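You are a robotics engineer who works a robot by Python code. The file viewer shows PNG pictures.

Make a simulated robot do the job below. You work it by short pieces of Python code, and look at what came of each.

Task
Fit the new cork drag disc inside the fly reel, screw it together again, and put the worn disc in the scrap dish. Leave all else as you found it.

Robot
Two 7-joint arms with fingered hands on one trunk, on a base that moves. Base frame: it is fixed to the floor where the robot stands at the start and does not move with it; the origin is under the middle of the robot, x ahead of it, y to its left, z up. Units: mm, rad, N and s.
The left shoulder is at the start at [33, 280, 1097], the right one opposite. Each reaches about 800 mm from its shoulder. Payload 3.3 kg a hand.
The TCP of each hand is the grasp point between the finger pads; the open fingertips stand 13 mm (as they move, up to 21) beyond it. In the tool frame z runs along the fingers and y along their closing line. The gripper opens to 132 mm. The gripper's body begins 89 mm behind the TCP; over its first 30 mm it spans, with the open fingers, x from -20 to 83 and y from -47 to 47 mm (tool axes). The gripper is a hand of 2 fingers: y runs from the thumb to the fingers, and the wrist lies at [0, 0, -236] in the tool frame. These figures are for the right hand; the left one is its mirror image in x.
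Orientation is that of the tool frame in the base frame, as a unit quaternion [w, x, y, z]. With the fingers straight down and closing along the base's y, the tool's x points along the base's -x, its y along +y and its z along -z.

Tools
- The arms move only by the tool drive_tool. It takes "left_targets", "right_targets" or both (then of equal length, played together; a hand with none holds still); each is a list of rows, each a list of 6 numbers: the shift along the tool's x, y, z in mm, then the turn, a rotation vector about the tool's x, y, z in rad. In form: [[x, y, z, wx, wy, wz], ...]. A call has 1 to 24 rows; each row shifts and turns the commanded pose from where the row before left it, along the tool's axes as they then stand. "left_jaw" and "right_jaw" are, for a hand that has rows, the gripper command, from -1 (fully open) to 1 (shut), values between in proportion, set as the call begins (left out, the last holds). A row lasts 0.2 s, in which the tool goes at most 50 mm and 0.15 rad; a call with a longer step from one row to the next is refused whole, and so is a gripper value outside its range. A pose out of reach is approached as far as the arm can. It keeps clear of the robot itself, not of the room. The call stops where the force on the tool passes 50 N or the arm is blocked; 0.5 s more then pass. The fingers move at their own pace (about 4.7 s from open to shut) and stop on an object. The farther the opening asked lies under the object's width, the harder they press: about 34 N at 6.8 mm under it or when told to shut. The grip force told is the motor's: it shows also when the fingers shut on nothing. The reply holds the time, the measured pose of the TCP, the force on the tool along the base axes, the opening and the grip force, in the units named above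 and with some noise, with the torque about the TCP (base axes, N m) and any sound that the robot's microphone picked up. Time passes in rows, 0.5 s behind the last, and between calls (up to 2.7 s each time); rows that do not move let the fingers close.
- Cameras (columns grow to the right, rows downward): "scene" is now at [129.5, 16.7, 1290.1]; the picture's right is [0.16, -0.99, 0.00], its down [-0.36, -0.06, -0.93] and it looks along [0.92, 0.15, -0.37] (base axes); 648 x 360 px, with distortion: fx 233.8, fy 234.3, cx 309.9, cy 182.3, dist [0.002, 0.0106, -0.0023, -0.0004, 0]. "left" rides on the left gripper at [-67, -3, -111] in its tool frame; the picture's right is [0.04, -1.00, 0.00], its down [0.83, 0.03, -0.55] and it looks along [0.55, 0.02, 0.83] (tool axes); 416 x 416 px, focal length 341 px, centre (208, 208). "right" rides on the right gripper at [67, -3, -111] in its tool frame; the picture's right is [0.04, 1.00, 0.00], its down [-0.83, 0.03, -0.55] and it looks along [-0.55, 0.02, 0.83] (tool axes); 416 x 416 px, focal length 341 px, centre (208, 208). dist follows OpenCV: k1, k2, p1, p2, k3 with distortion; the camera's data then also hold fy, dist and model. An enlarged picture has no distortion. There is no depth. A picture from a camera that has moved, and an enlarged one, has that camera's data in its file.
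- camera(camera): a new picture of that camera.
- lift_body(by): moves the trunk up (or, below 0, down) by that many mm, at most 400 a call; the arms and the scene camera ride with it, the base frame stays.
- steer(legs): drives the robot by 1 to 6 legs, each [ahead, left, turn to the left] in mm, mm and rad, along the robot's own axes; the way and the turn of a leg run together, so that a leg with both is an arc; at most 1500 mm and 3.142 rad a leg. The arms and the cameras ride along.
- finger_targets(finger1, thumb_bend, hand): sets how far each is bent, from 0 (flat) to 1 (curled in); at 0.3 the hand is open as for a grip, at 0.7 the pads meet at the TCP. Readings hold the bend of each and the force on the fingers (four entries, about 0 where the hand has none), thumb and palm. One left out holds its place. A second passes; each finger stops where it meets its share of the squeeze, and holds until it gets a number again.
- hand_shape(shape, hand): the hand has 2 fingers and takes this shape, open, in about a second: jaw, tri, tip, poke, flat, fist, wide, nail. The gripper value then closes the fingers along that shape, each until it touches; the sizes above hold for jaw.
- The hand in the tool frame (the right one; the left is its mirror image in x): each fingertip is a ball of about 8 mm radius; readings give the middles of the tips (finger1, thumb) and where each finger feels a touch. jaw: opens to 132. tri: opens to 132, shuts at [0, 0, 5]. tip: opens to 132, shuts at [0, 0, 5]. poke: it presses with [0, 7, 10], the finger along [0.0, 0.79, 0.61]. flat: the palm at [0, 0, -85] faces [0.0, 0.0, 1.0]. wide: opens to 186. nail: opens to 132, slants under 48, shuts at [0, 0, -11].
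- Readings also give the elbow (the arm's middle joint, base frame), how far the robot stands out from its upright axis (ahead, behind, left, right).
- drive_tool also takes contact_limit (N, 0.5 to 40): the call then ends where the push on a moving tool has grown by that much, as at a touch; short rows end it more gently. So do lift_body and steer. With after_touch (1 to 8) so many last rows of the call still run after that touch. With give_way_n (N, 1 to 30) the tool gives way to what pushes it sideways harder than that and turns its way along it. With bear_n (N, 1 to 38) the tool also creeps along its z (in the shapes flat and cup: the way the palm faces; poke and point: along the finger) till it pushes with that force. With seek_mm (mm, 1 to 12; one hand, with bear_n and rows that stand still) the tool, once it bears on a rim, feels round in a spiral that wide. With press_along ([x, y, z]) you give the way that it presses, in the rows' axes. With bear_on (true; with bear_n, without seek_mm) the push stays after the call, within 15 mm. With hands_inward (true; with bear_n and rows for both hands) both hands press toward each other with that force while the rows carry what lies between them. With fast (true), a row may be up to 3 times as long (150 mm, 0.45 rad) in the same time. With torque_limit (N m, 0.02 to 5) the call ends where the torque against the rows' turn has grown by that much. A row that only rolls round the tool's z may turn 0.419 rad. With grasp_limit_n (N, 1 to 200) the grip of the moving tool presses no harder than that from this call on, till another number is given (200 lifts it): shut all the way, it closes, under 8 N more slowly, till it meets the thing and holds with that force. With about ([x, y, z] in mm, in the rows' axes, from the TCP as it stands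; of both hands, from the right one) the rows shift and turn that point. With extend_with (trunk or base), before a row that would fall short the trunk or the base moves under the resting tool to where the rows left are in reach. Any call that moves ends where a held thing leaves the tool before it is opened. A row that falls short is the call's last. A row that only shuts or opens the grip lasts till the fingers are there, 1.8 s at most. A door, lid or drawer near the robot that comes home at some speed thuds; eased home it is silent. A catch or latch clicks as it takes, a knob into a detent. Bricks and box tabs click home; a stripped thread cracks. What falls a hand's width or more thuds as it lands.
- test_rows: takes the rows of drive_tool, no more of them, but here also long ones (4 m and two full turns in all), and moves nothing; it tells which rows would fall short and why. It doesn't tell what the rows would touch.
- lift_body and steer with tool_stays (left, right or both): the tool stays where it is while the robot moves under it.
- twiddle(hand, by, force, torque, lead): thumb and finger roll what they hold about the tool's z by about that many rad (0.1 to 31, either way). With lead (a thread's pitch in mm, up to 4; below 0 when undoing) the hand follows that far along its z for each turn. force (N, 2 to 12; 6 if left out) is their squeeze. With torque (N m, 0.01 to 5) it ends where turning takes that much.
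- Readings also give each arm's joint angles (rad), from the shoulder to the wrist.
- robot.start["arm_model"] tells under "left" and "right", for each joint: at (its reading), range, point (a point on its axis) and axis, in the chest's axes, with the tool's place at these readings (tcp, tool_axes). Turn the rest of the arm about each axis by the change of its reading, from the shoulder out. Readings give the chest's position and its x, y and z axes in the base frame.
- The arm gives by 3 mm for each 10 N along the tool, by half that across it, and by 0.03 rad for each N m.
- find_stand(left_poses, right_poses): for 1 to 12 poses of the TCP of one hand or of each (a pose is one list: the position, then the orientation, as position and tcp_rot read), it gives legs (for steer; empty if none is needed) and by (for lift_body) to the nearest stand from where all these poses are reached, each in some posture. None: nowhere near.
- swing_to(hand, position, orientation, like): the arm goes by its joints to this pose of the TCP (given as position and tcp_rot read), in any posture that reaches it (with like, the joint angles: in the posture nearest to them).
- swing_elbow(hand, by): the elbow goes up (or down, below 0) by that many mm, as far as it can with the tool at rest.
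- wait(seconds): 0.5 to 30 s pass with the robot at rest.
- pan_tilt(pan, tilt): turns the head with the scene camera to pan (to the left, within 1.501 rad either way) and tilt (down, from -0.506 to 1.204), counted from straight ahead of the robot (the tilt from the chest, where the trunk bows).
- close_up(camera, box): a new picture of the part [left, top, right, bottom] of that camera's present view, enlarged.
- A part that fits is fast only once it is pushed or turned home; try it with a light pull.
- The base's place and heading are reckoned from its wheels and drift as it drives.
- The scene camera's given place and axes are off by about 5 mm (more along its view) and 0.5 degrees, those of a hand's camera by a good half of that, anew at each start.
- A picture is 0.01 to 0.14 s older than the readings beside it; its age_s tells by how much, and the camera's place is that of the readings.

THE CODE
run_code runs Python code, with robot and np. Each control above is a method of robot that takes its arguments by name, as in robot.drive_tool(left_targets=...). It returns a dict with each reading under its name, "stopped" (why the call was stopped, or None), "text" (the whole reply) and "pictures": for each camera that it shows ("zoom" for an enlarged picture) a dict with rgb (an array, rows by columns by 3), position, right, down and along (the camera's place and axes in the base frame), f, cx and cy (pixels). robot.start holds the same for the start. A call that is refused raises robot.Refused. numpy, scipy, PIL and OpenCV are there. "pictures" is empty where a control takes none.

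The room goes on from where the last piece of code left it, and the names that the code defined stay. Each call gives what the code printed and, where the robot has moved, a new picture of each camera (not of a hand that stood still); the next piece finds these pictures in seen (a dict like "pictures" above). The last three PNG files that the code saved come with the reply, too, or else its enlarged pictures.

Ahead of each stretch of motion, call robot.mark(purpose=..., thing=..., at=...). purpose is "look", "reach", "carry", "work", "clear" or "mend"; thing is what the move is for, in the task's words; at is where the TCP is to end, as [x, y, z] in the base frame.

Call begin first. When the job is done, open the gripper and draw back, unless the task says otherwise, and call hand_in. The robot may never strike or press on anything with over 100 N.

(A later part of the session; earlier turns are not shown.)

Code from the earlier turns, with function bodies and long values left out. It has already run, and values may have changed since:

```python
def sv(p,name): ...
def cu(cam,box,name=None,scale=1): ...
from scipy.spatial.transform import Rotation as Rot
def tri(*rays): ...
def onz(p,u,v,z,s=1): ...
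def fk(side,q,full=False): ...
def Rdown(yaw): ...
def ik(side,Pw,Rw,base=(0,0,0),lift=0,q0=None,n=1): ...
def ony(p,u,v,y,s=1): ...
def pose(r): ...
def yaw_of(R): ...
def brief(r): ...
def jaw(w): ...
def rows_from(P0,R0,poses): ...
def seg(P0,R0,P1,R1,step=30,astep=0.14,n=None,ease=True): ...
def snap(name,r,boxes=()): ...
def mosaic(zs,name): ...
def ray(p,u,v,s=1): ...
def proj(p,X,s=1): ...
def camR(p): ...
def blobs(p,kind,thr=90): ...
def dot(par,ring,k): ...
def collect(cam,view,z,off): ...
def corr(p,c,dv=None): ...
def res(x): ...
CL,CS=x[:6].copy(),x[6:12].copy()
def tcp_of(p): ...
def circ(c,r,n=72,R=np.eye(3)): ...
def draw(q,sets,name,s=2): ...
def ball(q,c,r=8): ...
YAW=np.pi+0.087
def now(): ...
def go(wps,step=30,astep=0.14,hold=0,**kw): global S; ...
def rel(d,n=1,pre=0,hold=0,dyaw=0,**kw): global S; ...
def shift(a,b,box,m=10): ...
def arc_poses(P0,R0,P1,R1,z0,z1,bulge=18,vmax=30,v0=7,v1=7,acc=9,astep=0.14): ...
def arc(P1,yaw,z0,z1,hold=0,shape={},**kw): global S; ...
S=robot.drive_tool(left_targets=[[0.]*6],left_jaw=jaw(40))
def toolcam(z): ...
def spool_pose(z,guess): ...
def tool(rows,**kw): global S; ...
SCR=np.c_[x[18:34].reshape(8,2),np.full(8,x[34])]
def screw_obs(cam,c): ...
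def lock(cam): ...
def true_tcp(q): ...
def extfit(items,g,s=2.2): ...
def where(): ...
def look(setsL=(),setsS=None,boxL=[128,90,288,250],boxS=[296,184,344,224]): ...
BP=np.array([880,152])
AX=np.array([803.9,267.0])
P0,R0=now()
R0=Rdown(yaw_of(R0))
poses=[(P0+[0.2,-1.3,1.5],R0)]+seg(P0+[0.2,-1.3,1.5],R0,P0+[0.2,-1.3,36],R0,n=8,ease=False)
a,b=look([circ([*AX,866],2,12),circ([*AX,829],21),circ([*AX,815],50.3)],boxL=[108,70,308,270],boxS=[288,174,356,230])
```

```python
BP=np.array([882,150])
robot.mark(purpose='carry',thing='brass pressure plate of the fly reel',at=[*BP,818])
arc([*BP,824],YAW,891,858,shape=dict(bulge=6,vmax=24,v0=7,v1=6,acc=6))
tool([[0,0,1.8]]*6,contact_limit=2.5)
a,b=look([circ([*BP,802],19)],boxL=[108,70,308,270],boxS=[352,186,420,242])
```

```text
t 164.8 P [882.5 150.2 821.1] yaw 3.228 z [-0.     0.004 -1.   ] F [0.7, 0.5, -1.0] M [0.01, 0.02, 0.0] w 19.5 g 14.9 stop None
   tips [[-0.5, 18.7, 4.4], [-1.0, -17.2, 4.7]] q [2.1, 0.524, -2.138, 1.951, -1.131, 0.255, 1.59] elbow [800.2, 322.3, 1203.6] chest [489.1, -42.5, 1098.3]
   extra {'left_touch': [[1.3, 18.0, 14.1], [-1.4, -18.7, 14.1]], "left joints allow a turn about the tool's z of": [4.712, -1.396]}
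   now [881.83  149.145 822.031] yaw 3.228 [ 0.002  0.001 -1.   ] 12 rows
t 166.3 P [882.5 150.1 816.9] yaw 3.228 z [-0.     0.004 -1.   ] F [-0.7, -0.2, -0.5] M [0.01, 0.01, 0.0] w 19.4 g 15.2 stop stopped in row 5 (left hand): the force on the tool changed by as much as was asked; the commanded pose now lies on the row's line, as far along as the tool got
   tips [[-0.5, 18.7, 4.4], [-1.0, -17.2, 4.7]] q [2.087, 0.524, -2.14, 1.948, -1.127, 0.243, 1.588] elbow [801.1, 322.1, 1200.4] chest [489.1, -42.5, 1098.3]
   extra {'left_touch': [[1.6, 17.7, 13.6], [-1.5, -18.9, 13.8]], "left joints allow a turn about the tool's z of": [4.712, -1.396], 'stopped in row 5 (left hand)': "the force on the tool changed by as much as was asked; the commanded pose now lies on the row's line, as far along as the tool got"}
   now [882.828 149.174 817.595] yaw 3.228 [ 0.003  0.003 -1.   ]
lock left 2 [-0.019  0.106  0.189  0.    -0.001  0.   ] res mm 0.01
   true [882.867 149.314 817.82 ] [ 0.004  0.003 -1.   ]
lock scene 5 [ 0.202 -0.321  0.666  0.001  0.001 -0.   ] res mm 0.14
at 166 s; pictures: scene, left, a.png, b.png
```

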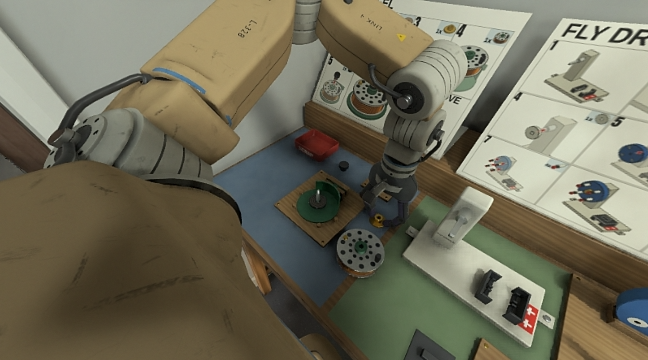

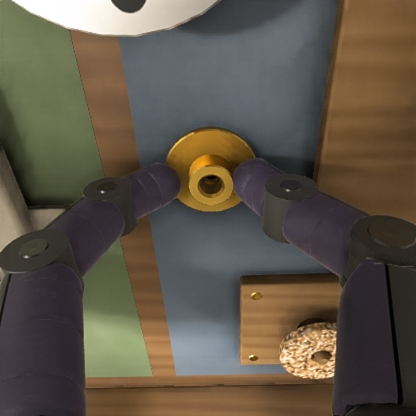

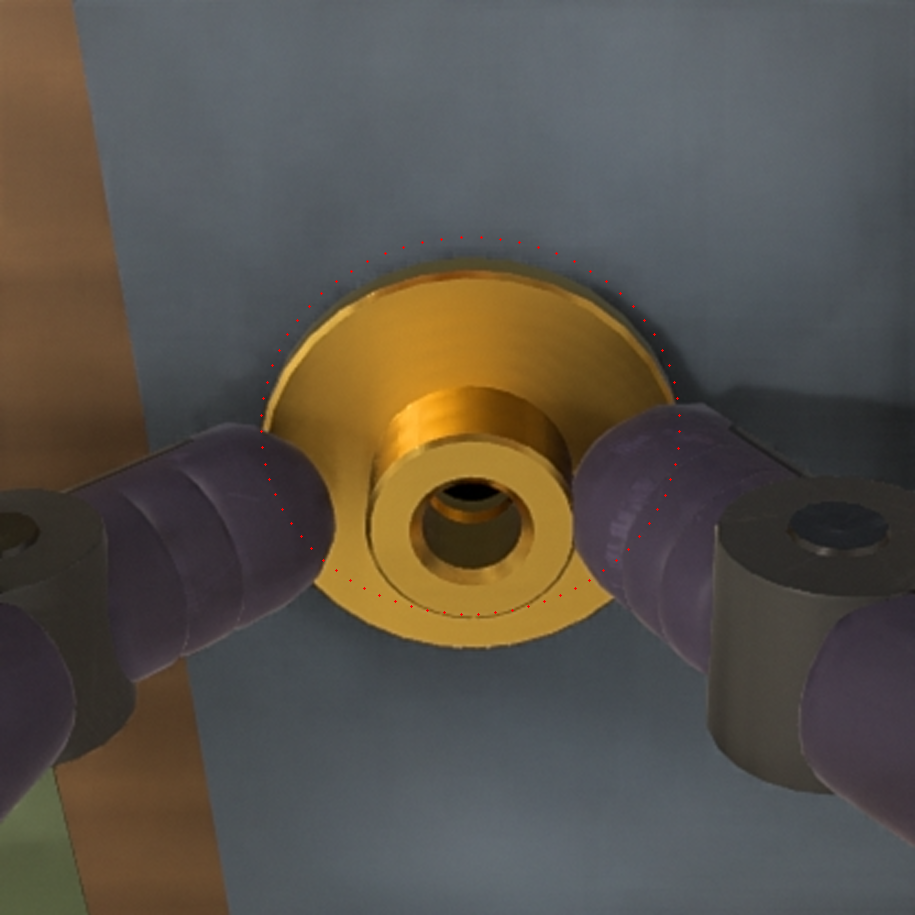

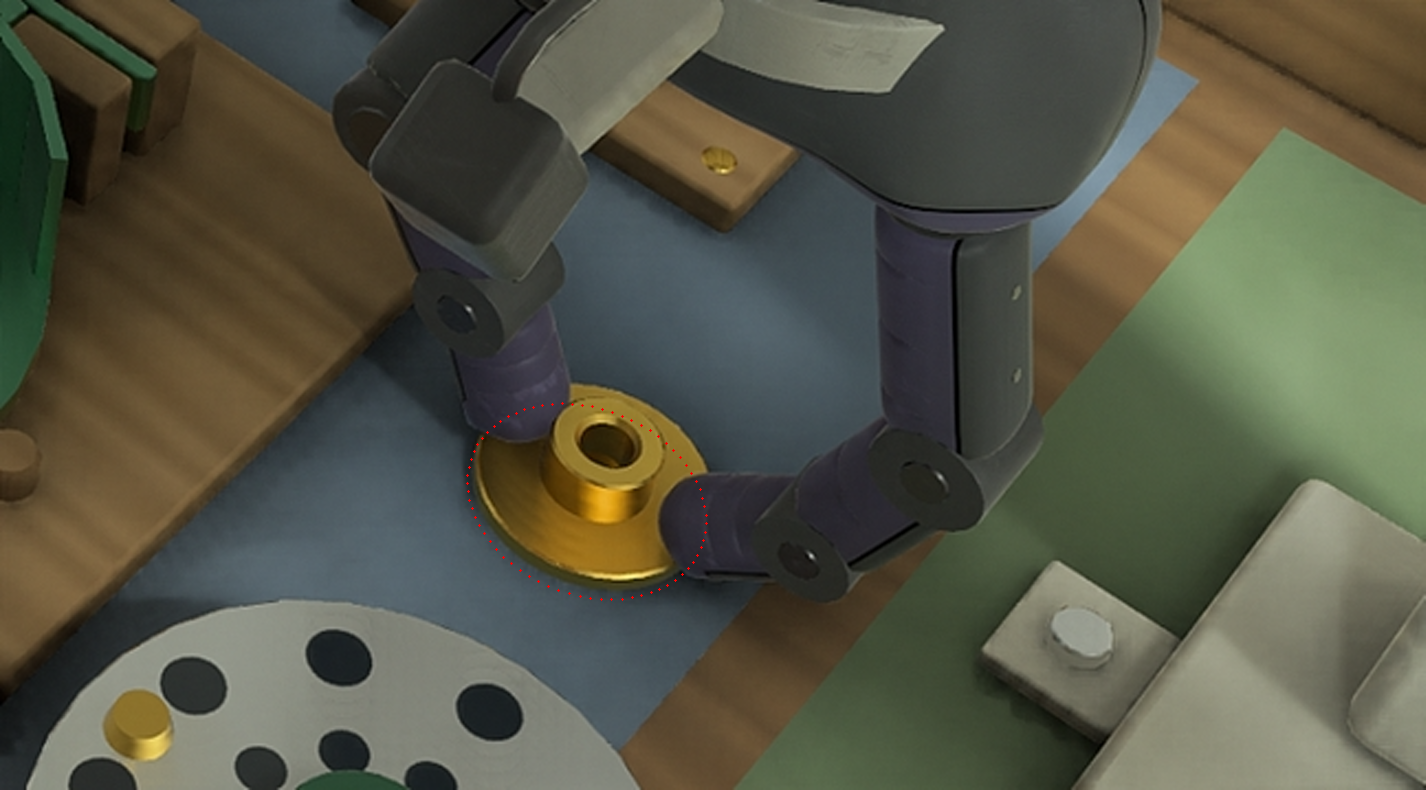

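```python
BRASS_DOWN=true_tcp(a)[0]; BRASS_DOWN_PIC=cu('left',[128,90,288,250])
robot.mark(purpose='clear',thing='brass pressure plate of the fly reel',at=[*BP,818])
tool([[0,0,0]],left_jaw=jaw(33))
BRASS_FREE_PIC=cu('left',[128,90,288,250])
AX=np.array([804.1,267.1])
robot.mark(purpose='reach',thing='worn disc',at=[*AX,832])
arc([*AX,839],YAW,850,885,shape=dict(bulge=14,v0=10),left_jaw=jaw(54))
a,b=look([circ([*AX,866],2,12),circ([*AX,829],21),circ([*AX,825],21)],boxL=[108,70,308,270],boxS=[292,180,348,226])
```

```text
t 167.2 P [883.  149.9 816.4] yaw 3.228 z [-0.     0.004 -1.   ] F [0.1, -0.2, 0.1] M [-0.03, 0.01, 0.03] w 33.9 g 0.0 stop None
   tips [[0.4, 25.3, 5.5], [0.5, -25.2, 4.0]] q [2.086, 0.522, -2.14, 1.944, -1.127, 0.243, 1.587] elbow [802.0, 324.6, 1199.3] chest [489.0, -42.6, 1098.3]
   extra {'left_mean force': [-0.1, -0.06, 0.09], 'right_mean force': [-0.01, -0.15, -0.21], "left joints allow a turn about the tool's z of": [4.712, -1.396]}
   now [883.343 148.981 817.105] yaw 3.228 [ 0.003  0.003 -1.   ]
t 170.2 P [803.2 267.1 839.5] yaw 3.226 z [-0.008 -0.004 -1.   ] F [0.4, 0.2, -0.1] M [0.04, -0.02, 0.02] w 54.1 g 0.1 stop None
   tips [[0.1, 35.0, 5.1], [0.8, -34.9, 3.8]] q [2.328, 1.014, -2.236, 2.372, -1.285, 0.211, 1.489] elbow [718.4, 444.3, 1196.0] chest [489.5, -41.0, 1098.9]
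   extra {"left joints allow a turn about the tool's z of": [4.363, -1.396]}
   now [802.16  266.496 839.722] yaw 3.226 [-0.008 -0.004 -1.   ] 13 rows
lock left 5 [ 0.035  0.479  0.589 -0.001 -0.001  0.001] res mm 0.12
   true [802.335 266.938 840.39 ] [-0.007 -0.005 -1.   ]
lock scene 5 [ 0.044 -0.632  0.652  0.002  0.001 -0.   ] res mm 0.20
at 170 s; pictures: scene, left, a.png, b.png
```

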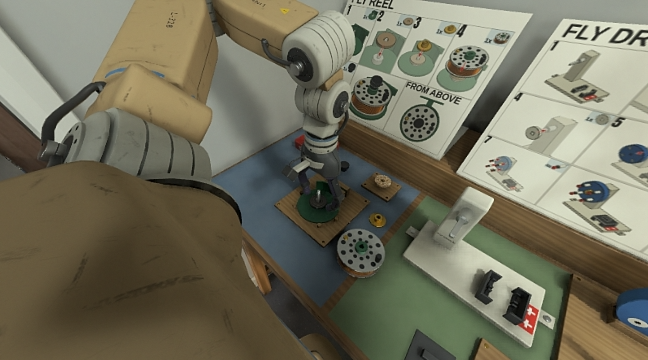

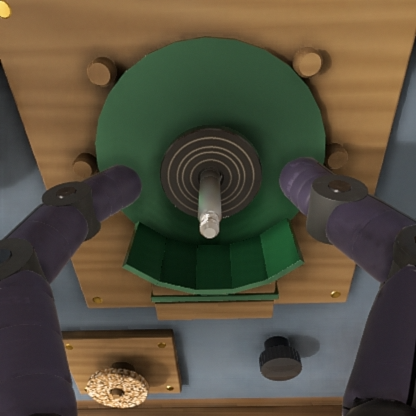

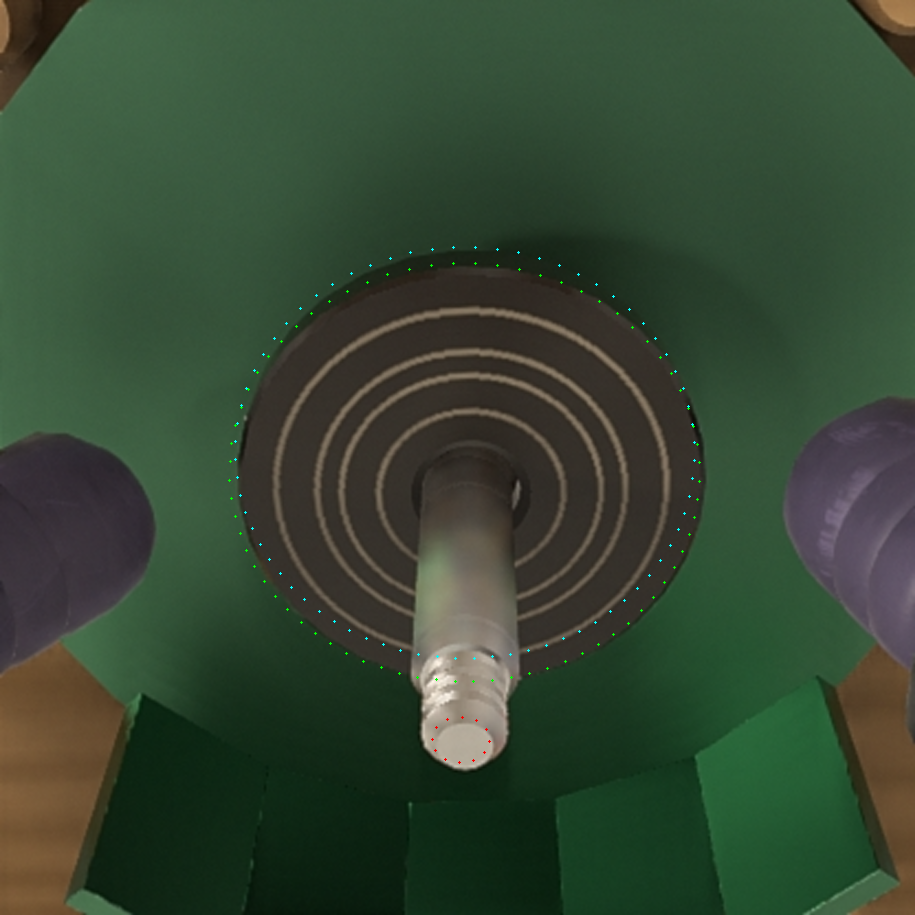

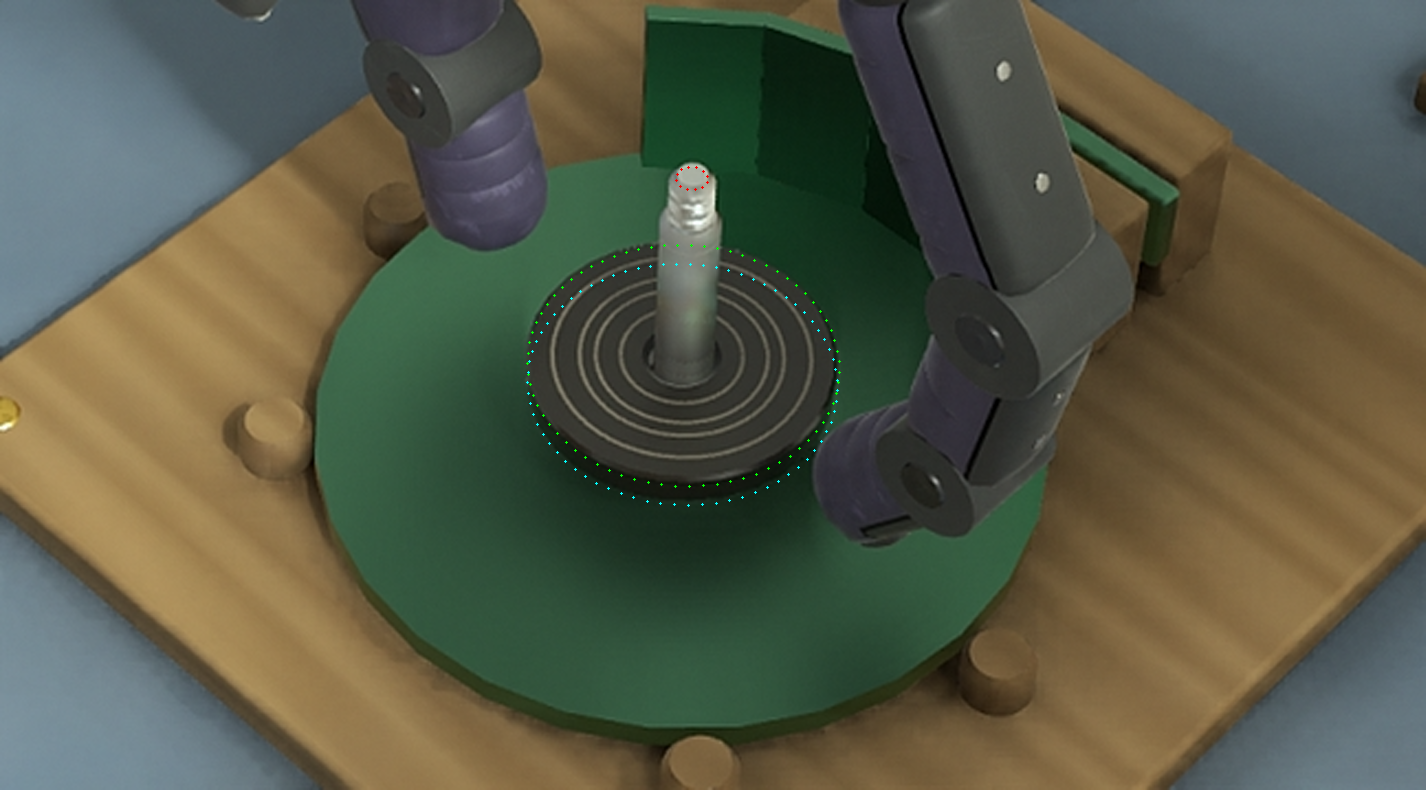

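```python
AX=np.array([804.3,267.1])
P=true_tcp(a)[0]
rel(np.r_[804.4,267.1,831.8]-P,n=3,left_jaw=jaw(47),contact_limit=3)
P,R,_=where()
```

```text
t 171.3 P [806.  267.6 831.5] yaw 3.224 z [-0.008 -0.004 -1.   ] F [-0.5, -0.1, -0.8] M [-0.01, 0.03, -0.01] w 48.5 g 0.1 stop None
   tips [[0.0, 31.8, 5.7], [-0.1, -31.4, 5.2]] q [2.297, 1.012, -2.244, 2.356, -1.271, 0.18, 1.475] elbow [718.0, 444.5, 1194.9] chest [489.5, -41.0, 1098.9]
   extra {"left joints allow a turn about the tool's z of": [4.363, -1.396]}
   now [805.635 267.344 831.102] yaw 3.227 [-0.004 -0.005 -1.   ]
lock left 4 [-0.778  0.305  0.62  -0.001  0.002 -0.001] res mm 0.13
   true [804.628 267.507 831.588] [-0.006 -0.006 -1.   ]
at 171 s; pictures: scene, left, 419_zoom.png, 420_zoom.png, 421_zoom.png
```

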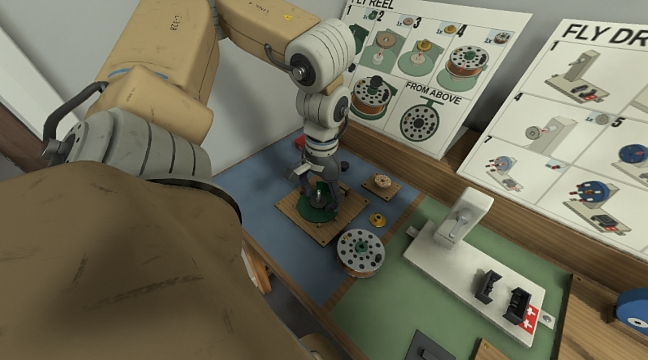

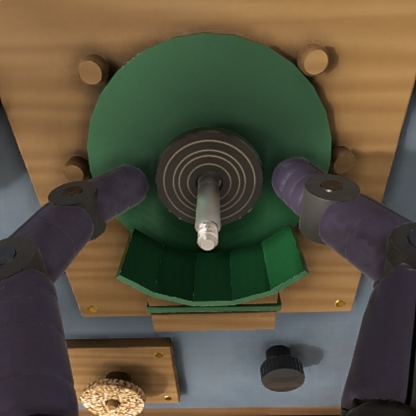

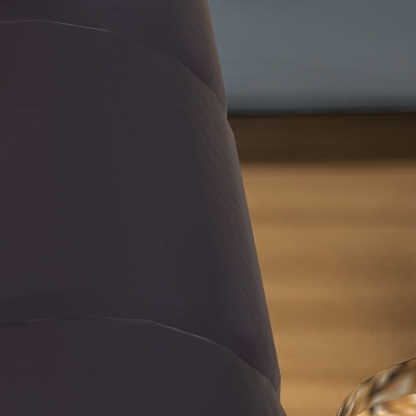

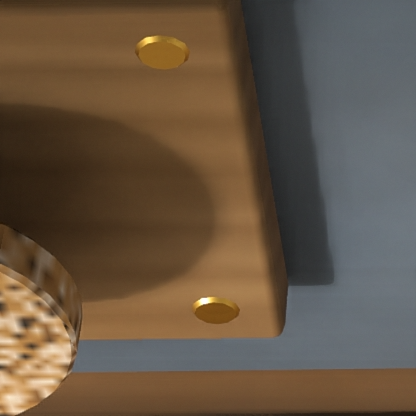

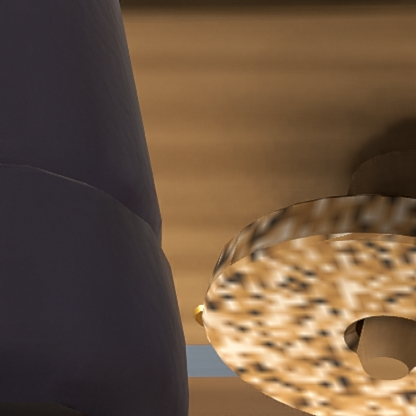

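```python
tool([[0,0,0]]*2,left_jaw=1,grasp_limit_n=7); print(S['left_finger forces'])
a,b=look([circ([*AX,866],2,12),circ([*AX,829.5],21)],boxL=[108,70,308,270],boxS=[292,180,348,226])
DISC_SEAT=true_tcp(a)[0]
```

```text
t 172.7 P [806.  267.5 831.6] yaw 3.226 z [-0.008 -0.004 -1.   ] F [-0.3, 0.6, -0.4] M [0.01, -0.02, -0.02] w 36.8 g 7.0 stop None
   tips [[-0.1, 26.7, 5.3], [0.5, -26.3, 4.6]] q [2.297, 1.012, -2.244, 2.356, -1.271, 0.18, 1.477] elbow [718.0, 444.5, 1194.9] chest [489.4, -41.1, 1098.9]
   extra {'left_mean force': [0.11, 0.05, 0.08], 'left_touch': [[1.5, 20.8, 5.3], [-0.5, -20.9, 5.4]], 'right_mean force': [0.1, -0.09, -0.16], "left joints allow a turn about the tool's z of": [4.363, -1.396]}
   now [805.587 267.267 831.233] yaw 3.227 [-0.004 -0.005 -1.   ]
[6.6, 0.0, 0.1, 0.1, 6.7, 0.0]
lock left 4 [-0.711  0.275  0.6   -0.001  0.002 -0.   ] res mm 0.12
   true [804.657 267.419 831.705] [-0.006 -0.006 -1.   ]
lock scene 6 [-0.015 -0.491  0.18   0.002  0.     0.   ] res mm 0.20
at 173 s; pictures: scene, left, a.png, b.png
```

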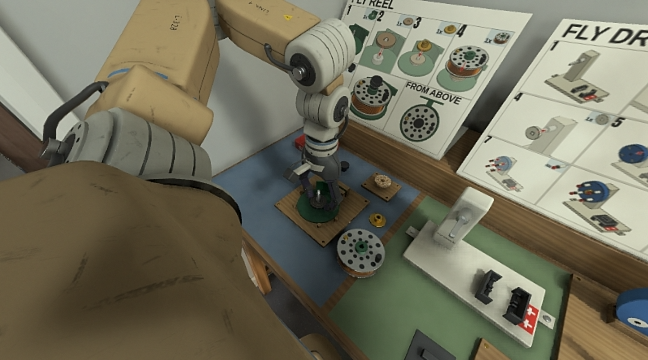

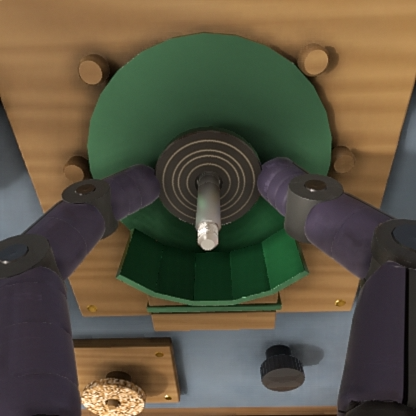

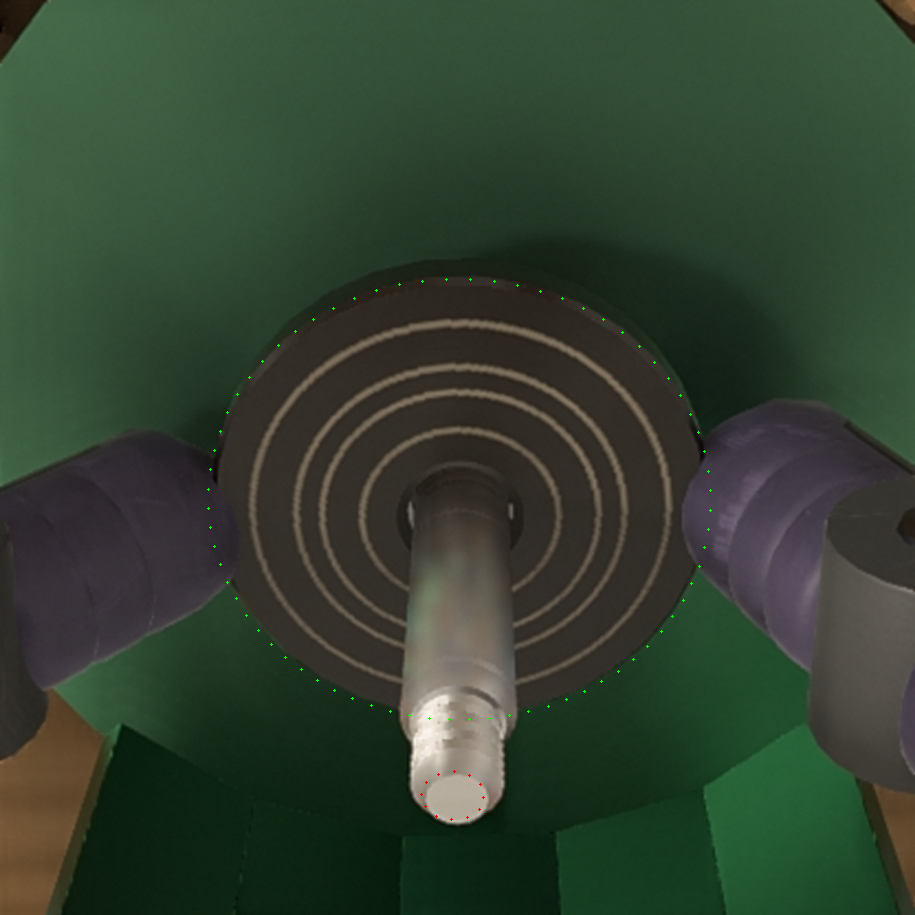

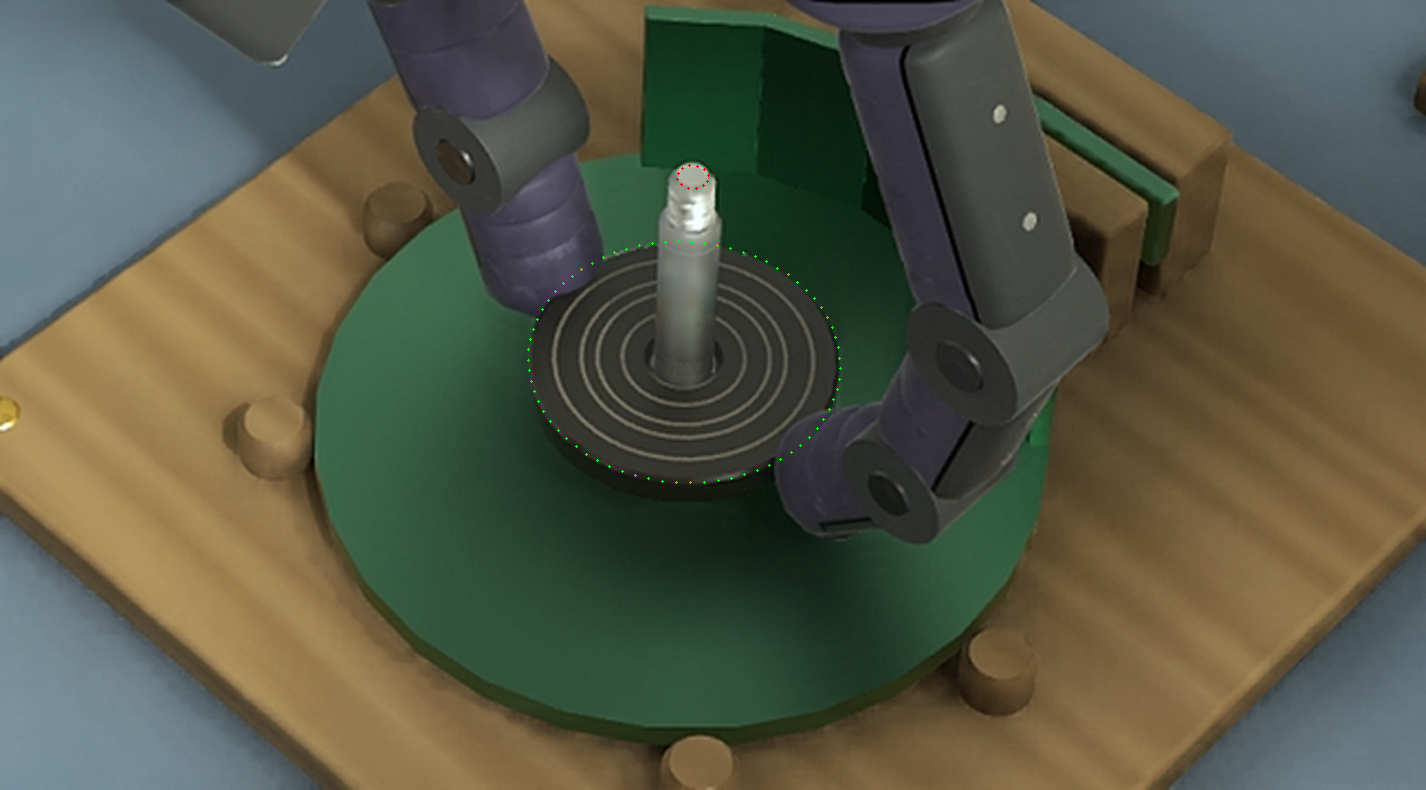

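```python
DISC_PIC=cu('left',[108,70,308,270])
DP=np.array([955,441])
robot.mark(purpose='carry',thing='worn disc',at=[*DP,828])
rel([-0.2,-0.2,51],n=11,contact_limit=4); print(S['left_finger forces'])
assert S['stopped'] is None and 33<S['left_grip_width']<41
from math import comb
def bez_poses(ctrl,R0,R1,vmax=28,v0=7,v1=7,acc=7):
    c=np.array(ctrl,float); m=len(c)-1; t=np.linspace(0,1,300)[:,None]
    pts=sum(comb(m,i)*t**i*(1-t)**(m-i)*c[i] for i in range(m+1)); s=np.r_[0,np.cumsum(np.linalg.norm(np.diff(pts,axis=0),axis=1)+1e-9)]; L=s[-1]
    g=np.linspace(0,L,600); v=np.minimum.reduce([np.full_like(g,vmax),np.sqrt(v0**2+2*acc*g),np.sqrt(v1**2+1.2*acc*(L-g))])
    T=np.r_[0,np.cumsum(np.diff(g)/v[1:])]; n=int(np.ceil(T[-1])); ss=np.interp(np.linspace(0,T[-1],n+1)[1:],T,g); rv=Rot.from_matrix(R1@R0.T).as_rotvec()
    return [(np.array([np.interp(x_,s,pts[:,k]) for k in range(3)]),Rot.from_rotvec(rv*x_/L).as_matrix()@R0) for x_ in ss]
P0,R0=now()
rows=rows_from(P0,R0,bez_poses([P0,P0+[0,0,12],[930,285,890],[950,400,885],[*DP,875],[*DP,852]],R0,Rdown(YAW)))
t=robot.test_rows(left_targets=rows)['text']; print(t); assert 'every row' in t
tool(rows)
a,b=look([circ([*DP,804],21)],boxL=[8,0,408,400],boxS=[282,112,354,172])
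```

```text
t 175.4 P [805.2 267.1 881.1] yaw 3.226 z [-0.006 -0.004 -1.   ] F [-0.1, 0.0, 0.1] M [0.0, -0.01, -0.05] w 36.8 g 7.0 stop None
   tips [[-0.1, 26.7, 5.3], [0.5, -26.3, 4.6]] q [2.463, 1.005, -2.203, 2.356, -1.346, 0.367, 1.477] elbow [704.6, 446.7, 1218.9] chest [488.6, -40.9, 1099.5]
   extra {'left_touch': [[1.7, 21.5, 4.5], [-0.8, -19.9, 5.1]], "left joints allow a turn about the tool's z of": [4.363, -1.396]}
   now [805.753 266.264 881.929] yaw 3.226 [-0.002 -0.006 -1.   ]
[6.6, 0.1, 0.0, 0.0, 6.6, 0.0]
every row is in reach
left fingertips at the last pose, as now bent (base frame): [[956.0, 416.0, 847.0], [952.0, 469.0, 847.0]]
t 178.5 P [955.3 443.5 851.6] yaw 3.232 z [-0.002  0.004 -1.   ] F [0.2, -0.1, -0.8] M [-0.02, -0.03, 0.03] w 36.8 g 6.8 stop None
   tips [[-0.1, 26.7, 5.3], [0.5, -26.3, 4.6]] q [2.229, 0.902, -2.494, 1.197, -1.295, 0.482, 0.422] elbow [744.5, 425.1, 1187.4] chest [489.8, -41.3, 1097.3]
   extra {'left_touch': [[1.0, 21.5, 5.1], [-1.2, -19.9, 5.5]], "left joints allow a turn about the tool's z of": [3.316, -2.618]}
   now [954.922 442.188 851.662] yaw 3.233 [-0.     0.004 -1.   ]
lock left 0 [0. 0. 0. 0. 0. 0.] res mm 0.00
   true [954.922 442.188 851.662] [-0.     0.004 -1.   ]
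lock scene 7 [ 0.17   0.164  0.738  0.     0.001 -0.   ] res mm 0.16
at 179 s; pictures: scene, left, a.png, b.png
```

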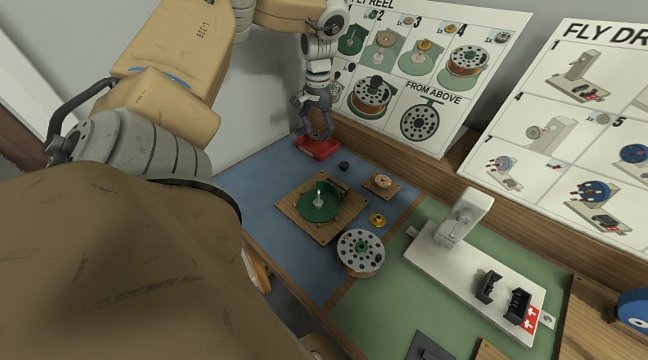

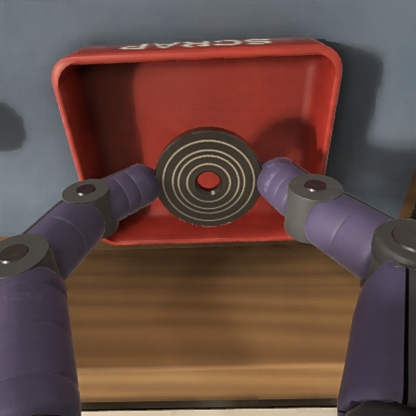

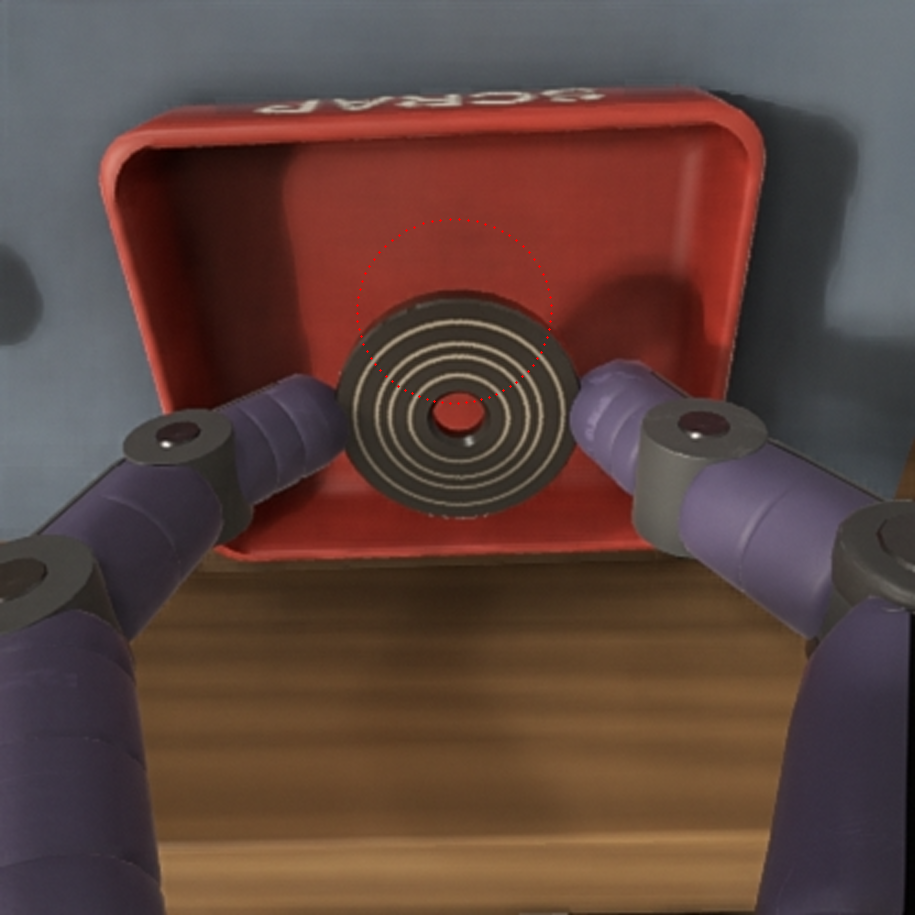

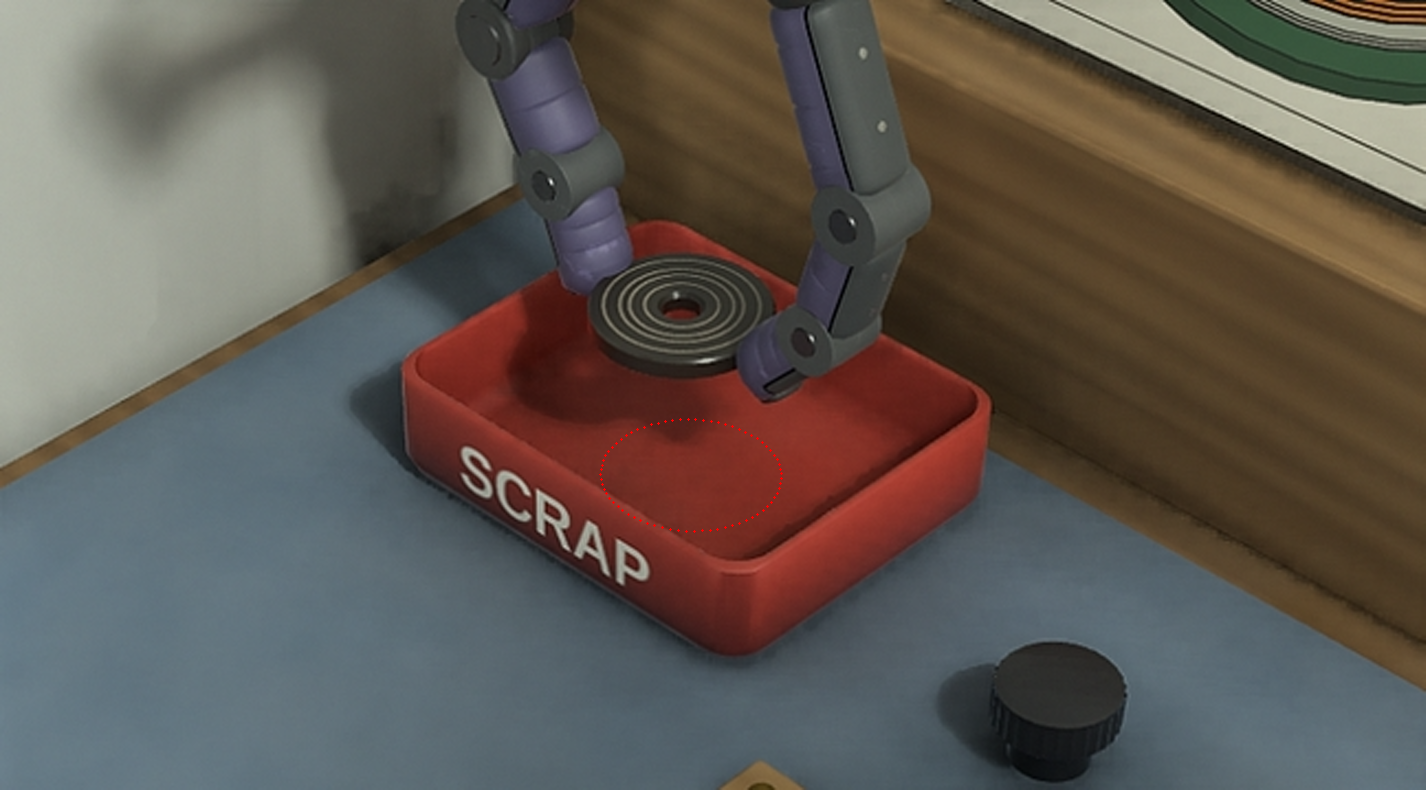

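```python
print(tri(ray(a,124,160,2.2),ray(b,738,561,2.2)),tri(ray(a,740,134,2.2),ray(b,416,362,2.2)))
P,R=true_tcp(a)
for uv in [(150,300),(738,280),(450,137)]: print(R.T@(onz(a,*uv,829,2.2)-P))
for ua,ub in [((178,433),(804,341)),((703,425),(543,184))]:
    X,e=tri(ray(a,*ua,2.2),ray(b,*ub,2.2)); print('knuckle',R.T@(X-P),e)
ds=lock('scene'); qn=corr(corr(cu('scene',[358,164,408,200]),CS),np.zeros(6),ds)
ND=SCR[4:].mean(0)[:2]; print(ND)
draw(qn,[circ([*ND,825],21),circ([*ND,820],21),circ([*ND,831],2.5,12)],'a.png',2)
```

```text
(array([919.363, 386.569, 830.989]), [0.43762068862934844, 0.43762068862934783]) (array([910.475, 484.599, 832.277]), [0.7719848392312252, 0.7719848392308485])
[-15.856  55.379  22.454]
[-14.941 -50.102  22.854]
[-40.867  -0.145  22.668]
knuckle [ -9.264  40.545 -14.113] [0.2754782901541313, 0.275478290154111]
knuckle [-11.368 -34.011 -19.824] [0.8566326779558726, 0.856632677955872]
lock scene 7 [ 0.226  0.212  0.703  0.     0.001 -0.   ] res mm 0.15
[974.895 210.937]
at 179 s; pictures: a.png
```

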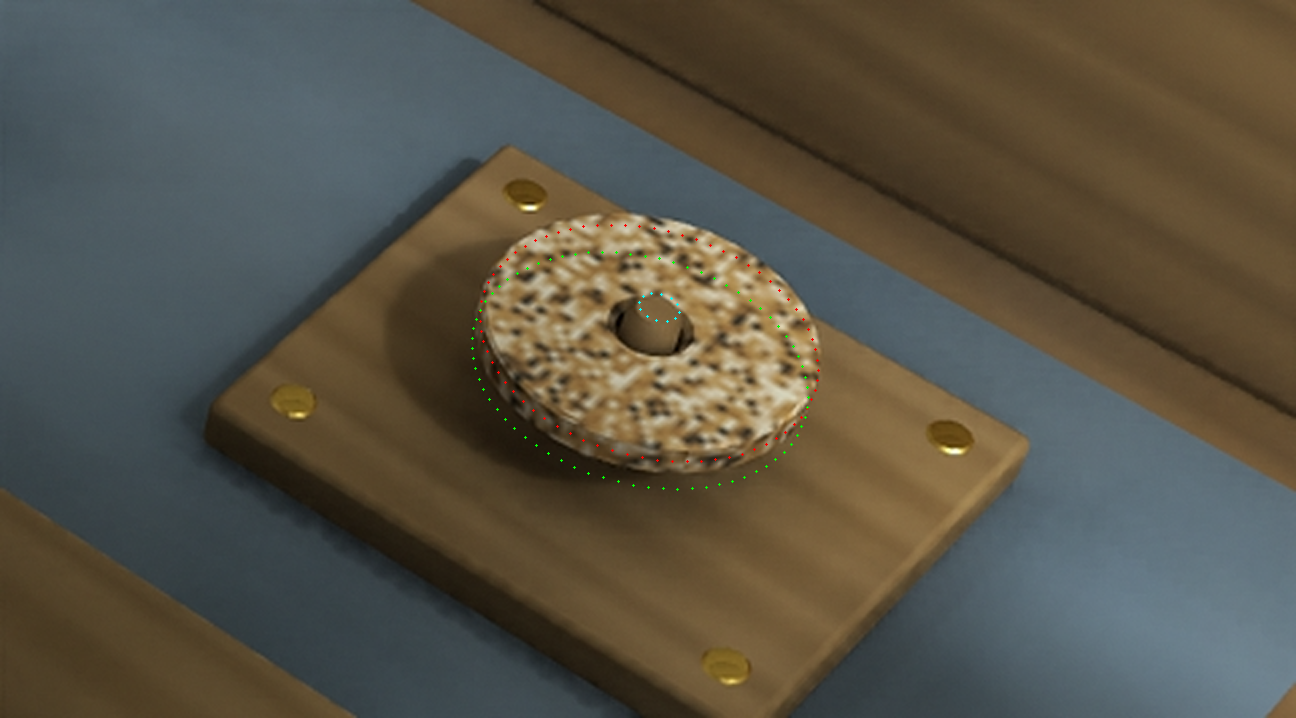

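```python
rel([0,1.0,-28.5],n=6,contact_limit=3)
robot.mark(purpose='clear',thing='worn disc',at=[*DP,823])
tool([[0,0,0]],left_jaw=jaw(46))
cu('left',[58,40,358,340],'c.png',1.5)
robot.mark(purpose='reach',thing='new cork drag disc',at=[*ND,829.5])
P0,R0=now()
rel([0,0,22],n=2)
arc([*ND,838],YAW,850,850,shape=dict(bulge=18,v0=10),left_jaw=jaw(55))
a,b=look([circ([*ND,827.3],21),circ([*ND,822.5],21),circ([*ND,831],2.5,12)],boxL=[108,70,308,270],boxS=[354,160,414,206])
cu('scene',[286,122,346,166],'c.png',1.5);
```

```text
t 180.1 P [953.7 445.  822.8] yaw 3.232 z [-0.002  0.006 -1.   ] F [-0.2, -0.2, 0.5] M [0.01, 0.01, 0.0] w 36.8 g 7.0 stop None
   tips [[-0.1, 26.7, 5.3], [0.5, -26.3, 4.6]] q [2.124, 0.944, -2.396, 1.19, -1.285, 0.407, 0.417] elbow [745.1, 430.7, 1163.2] chest [489.8, -41.3, 1097.4]
   extra {'left_touch': [[1.1, 21.4, 4.7], [-1.2, -19.1, 4.9]], "left joints allow a turn about the tool's z of": [3.491, -2.618]}
   now [952.789 445.034 823.764] yaw 3.234 [ 0.001  0.004 -1.   ]
t 181.1 P [953.8 444.9 823. ] yaw 3.232 z [-0.002  0.004 -1.   ] F [0.4, 0.4, -0.4] M [-0.03, -0.01, -0.01] w 44.8 g 0.0 stop None
   tips [[-0.2, 30.5, 4.8], [0.0, -30.6, 5.0]] q [2.124, 0.944, -2.396, 1.192, -1.285, 0.407, 0.417] elbow [745.1, 430.7, 1163.2] chest [489.8, -41.3, 1097.4]
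   extra {'left_mean force': [0.08, 0.04, -0.09], 'right_mean force': [-0.09, 0.07, 0.13], "left joints allow a turn about the tool's z of": [3.491, -2.618]}
   now [952.911 444.876 824.135] yaw 3.234 [ 0.002  0.003 -1.   ]
t 181.9 P [953.9 444.5 845.5] yaw 3.232 z [-0.     0.004 -1.   ] F [-0.4, -0.1, -0.2] M [-0.03, -0.02, 0.0] w 44.7 g 0.1 stop None
   tips [[-0.2, 30.5, 4.8], [0.0, -30.6, 5.0]] q [2.178, 0.934, -2.398, 1.183, -1.342, 0.424, 0.394] elbow [743.7, 429.0, 1176.3] chest [489.7, -41.4, 1097.4]
   extra {"left joints allow a turn about the tool's z of": [3.316, -2.618]}
   now [954.301 443.865 845.395] yaw 3.234 [ 0.003  0.005 -1.   ]
t 184.8 P [973.5 212.1 838.5] yaw 3.226 z [-0.004 -0.    -1.   ] F [-0.1, 0.1, -0.8] M [0.02, 0.04, 0.01] w 54.2 g 0.0 stop None
   tips [[-0.7, 35.3, 4.7], [-0.2, -35.5, 5.1]] q [2.04, 0.545, -2.149, 1.445, -1.258, 0.389, 1.08] elbow [806.0, 326.2, 1188.5] chest [489.0, -42.8, 1097.8]
   extra {"left joints allow a turn about the tool's z of": [4.189, -1.92]}
   now [973.5   211.149 837.907] yaw 3.227 [-0.003 -0.001 -1.   ] 12 rows
lock left 4 [-0.194  0.439  0.576 -0.001 -0.001  0.002] res mm 0.07
   true [973.399 211.646 838.538] [-0.002 -0.001 -1.   ]
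lock scene 7 [0.186 0.069 0.905 0.    0.001 0.   ] res mm 0.11
at 185 s; pictures: scene, left, a.png, b.png, c.png
```

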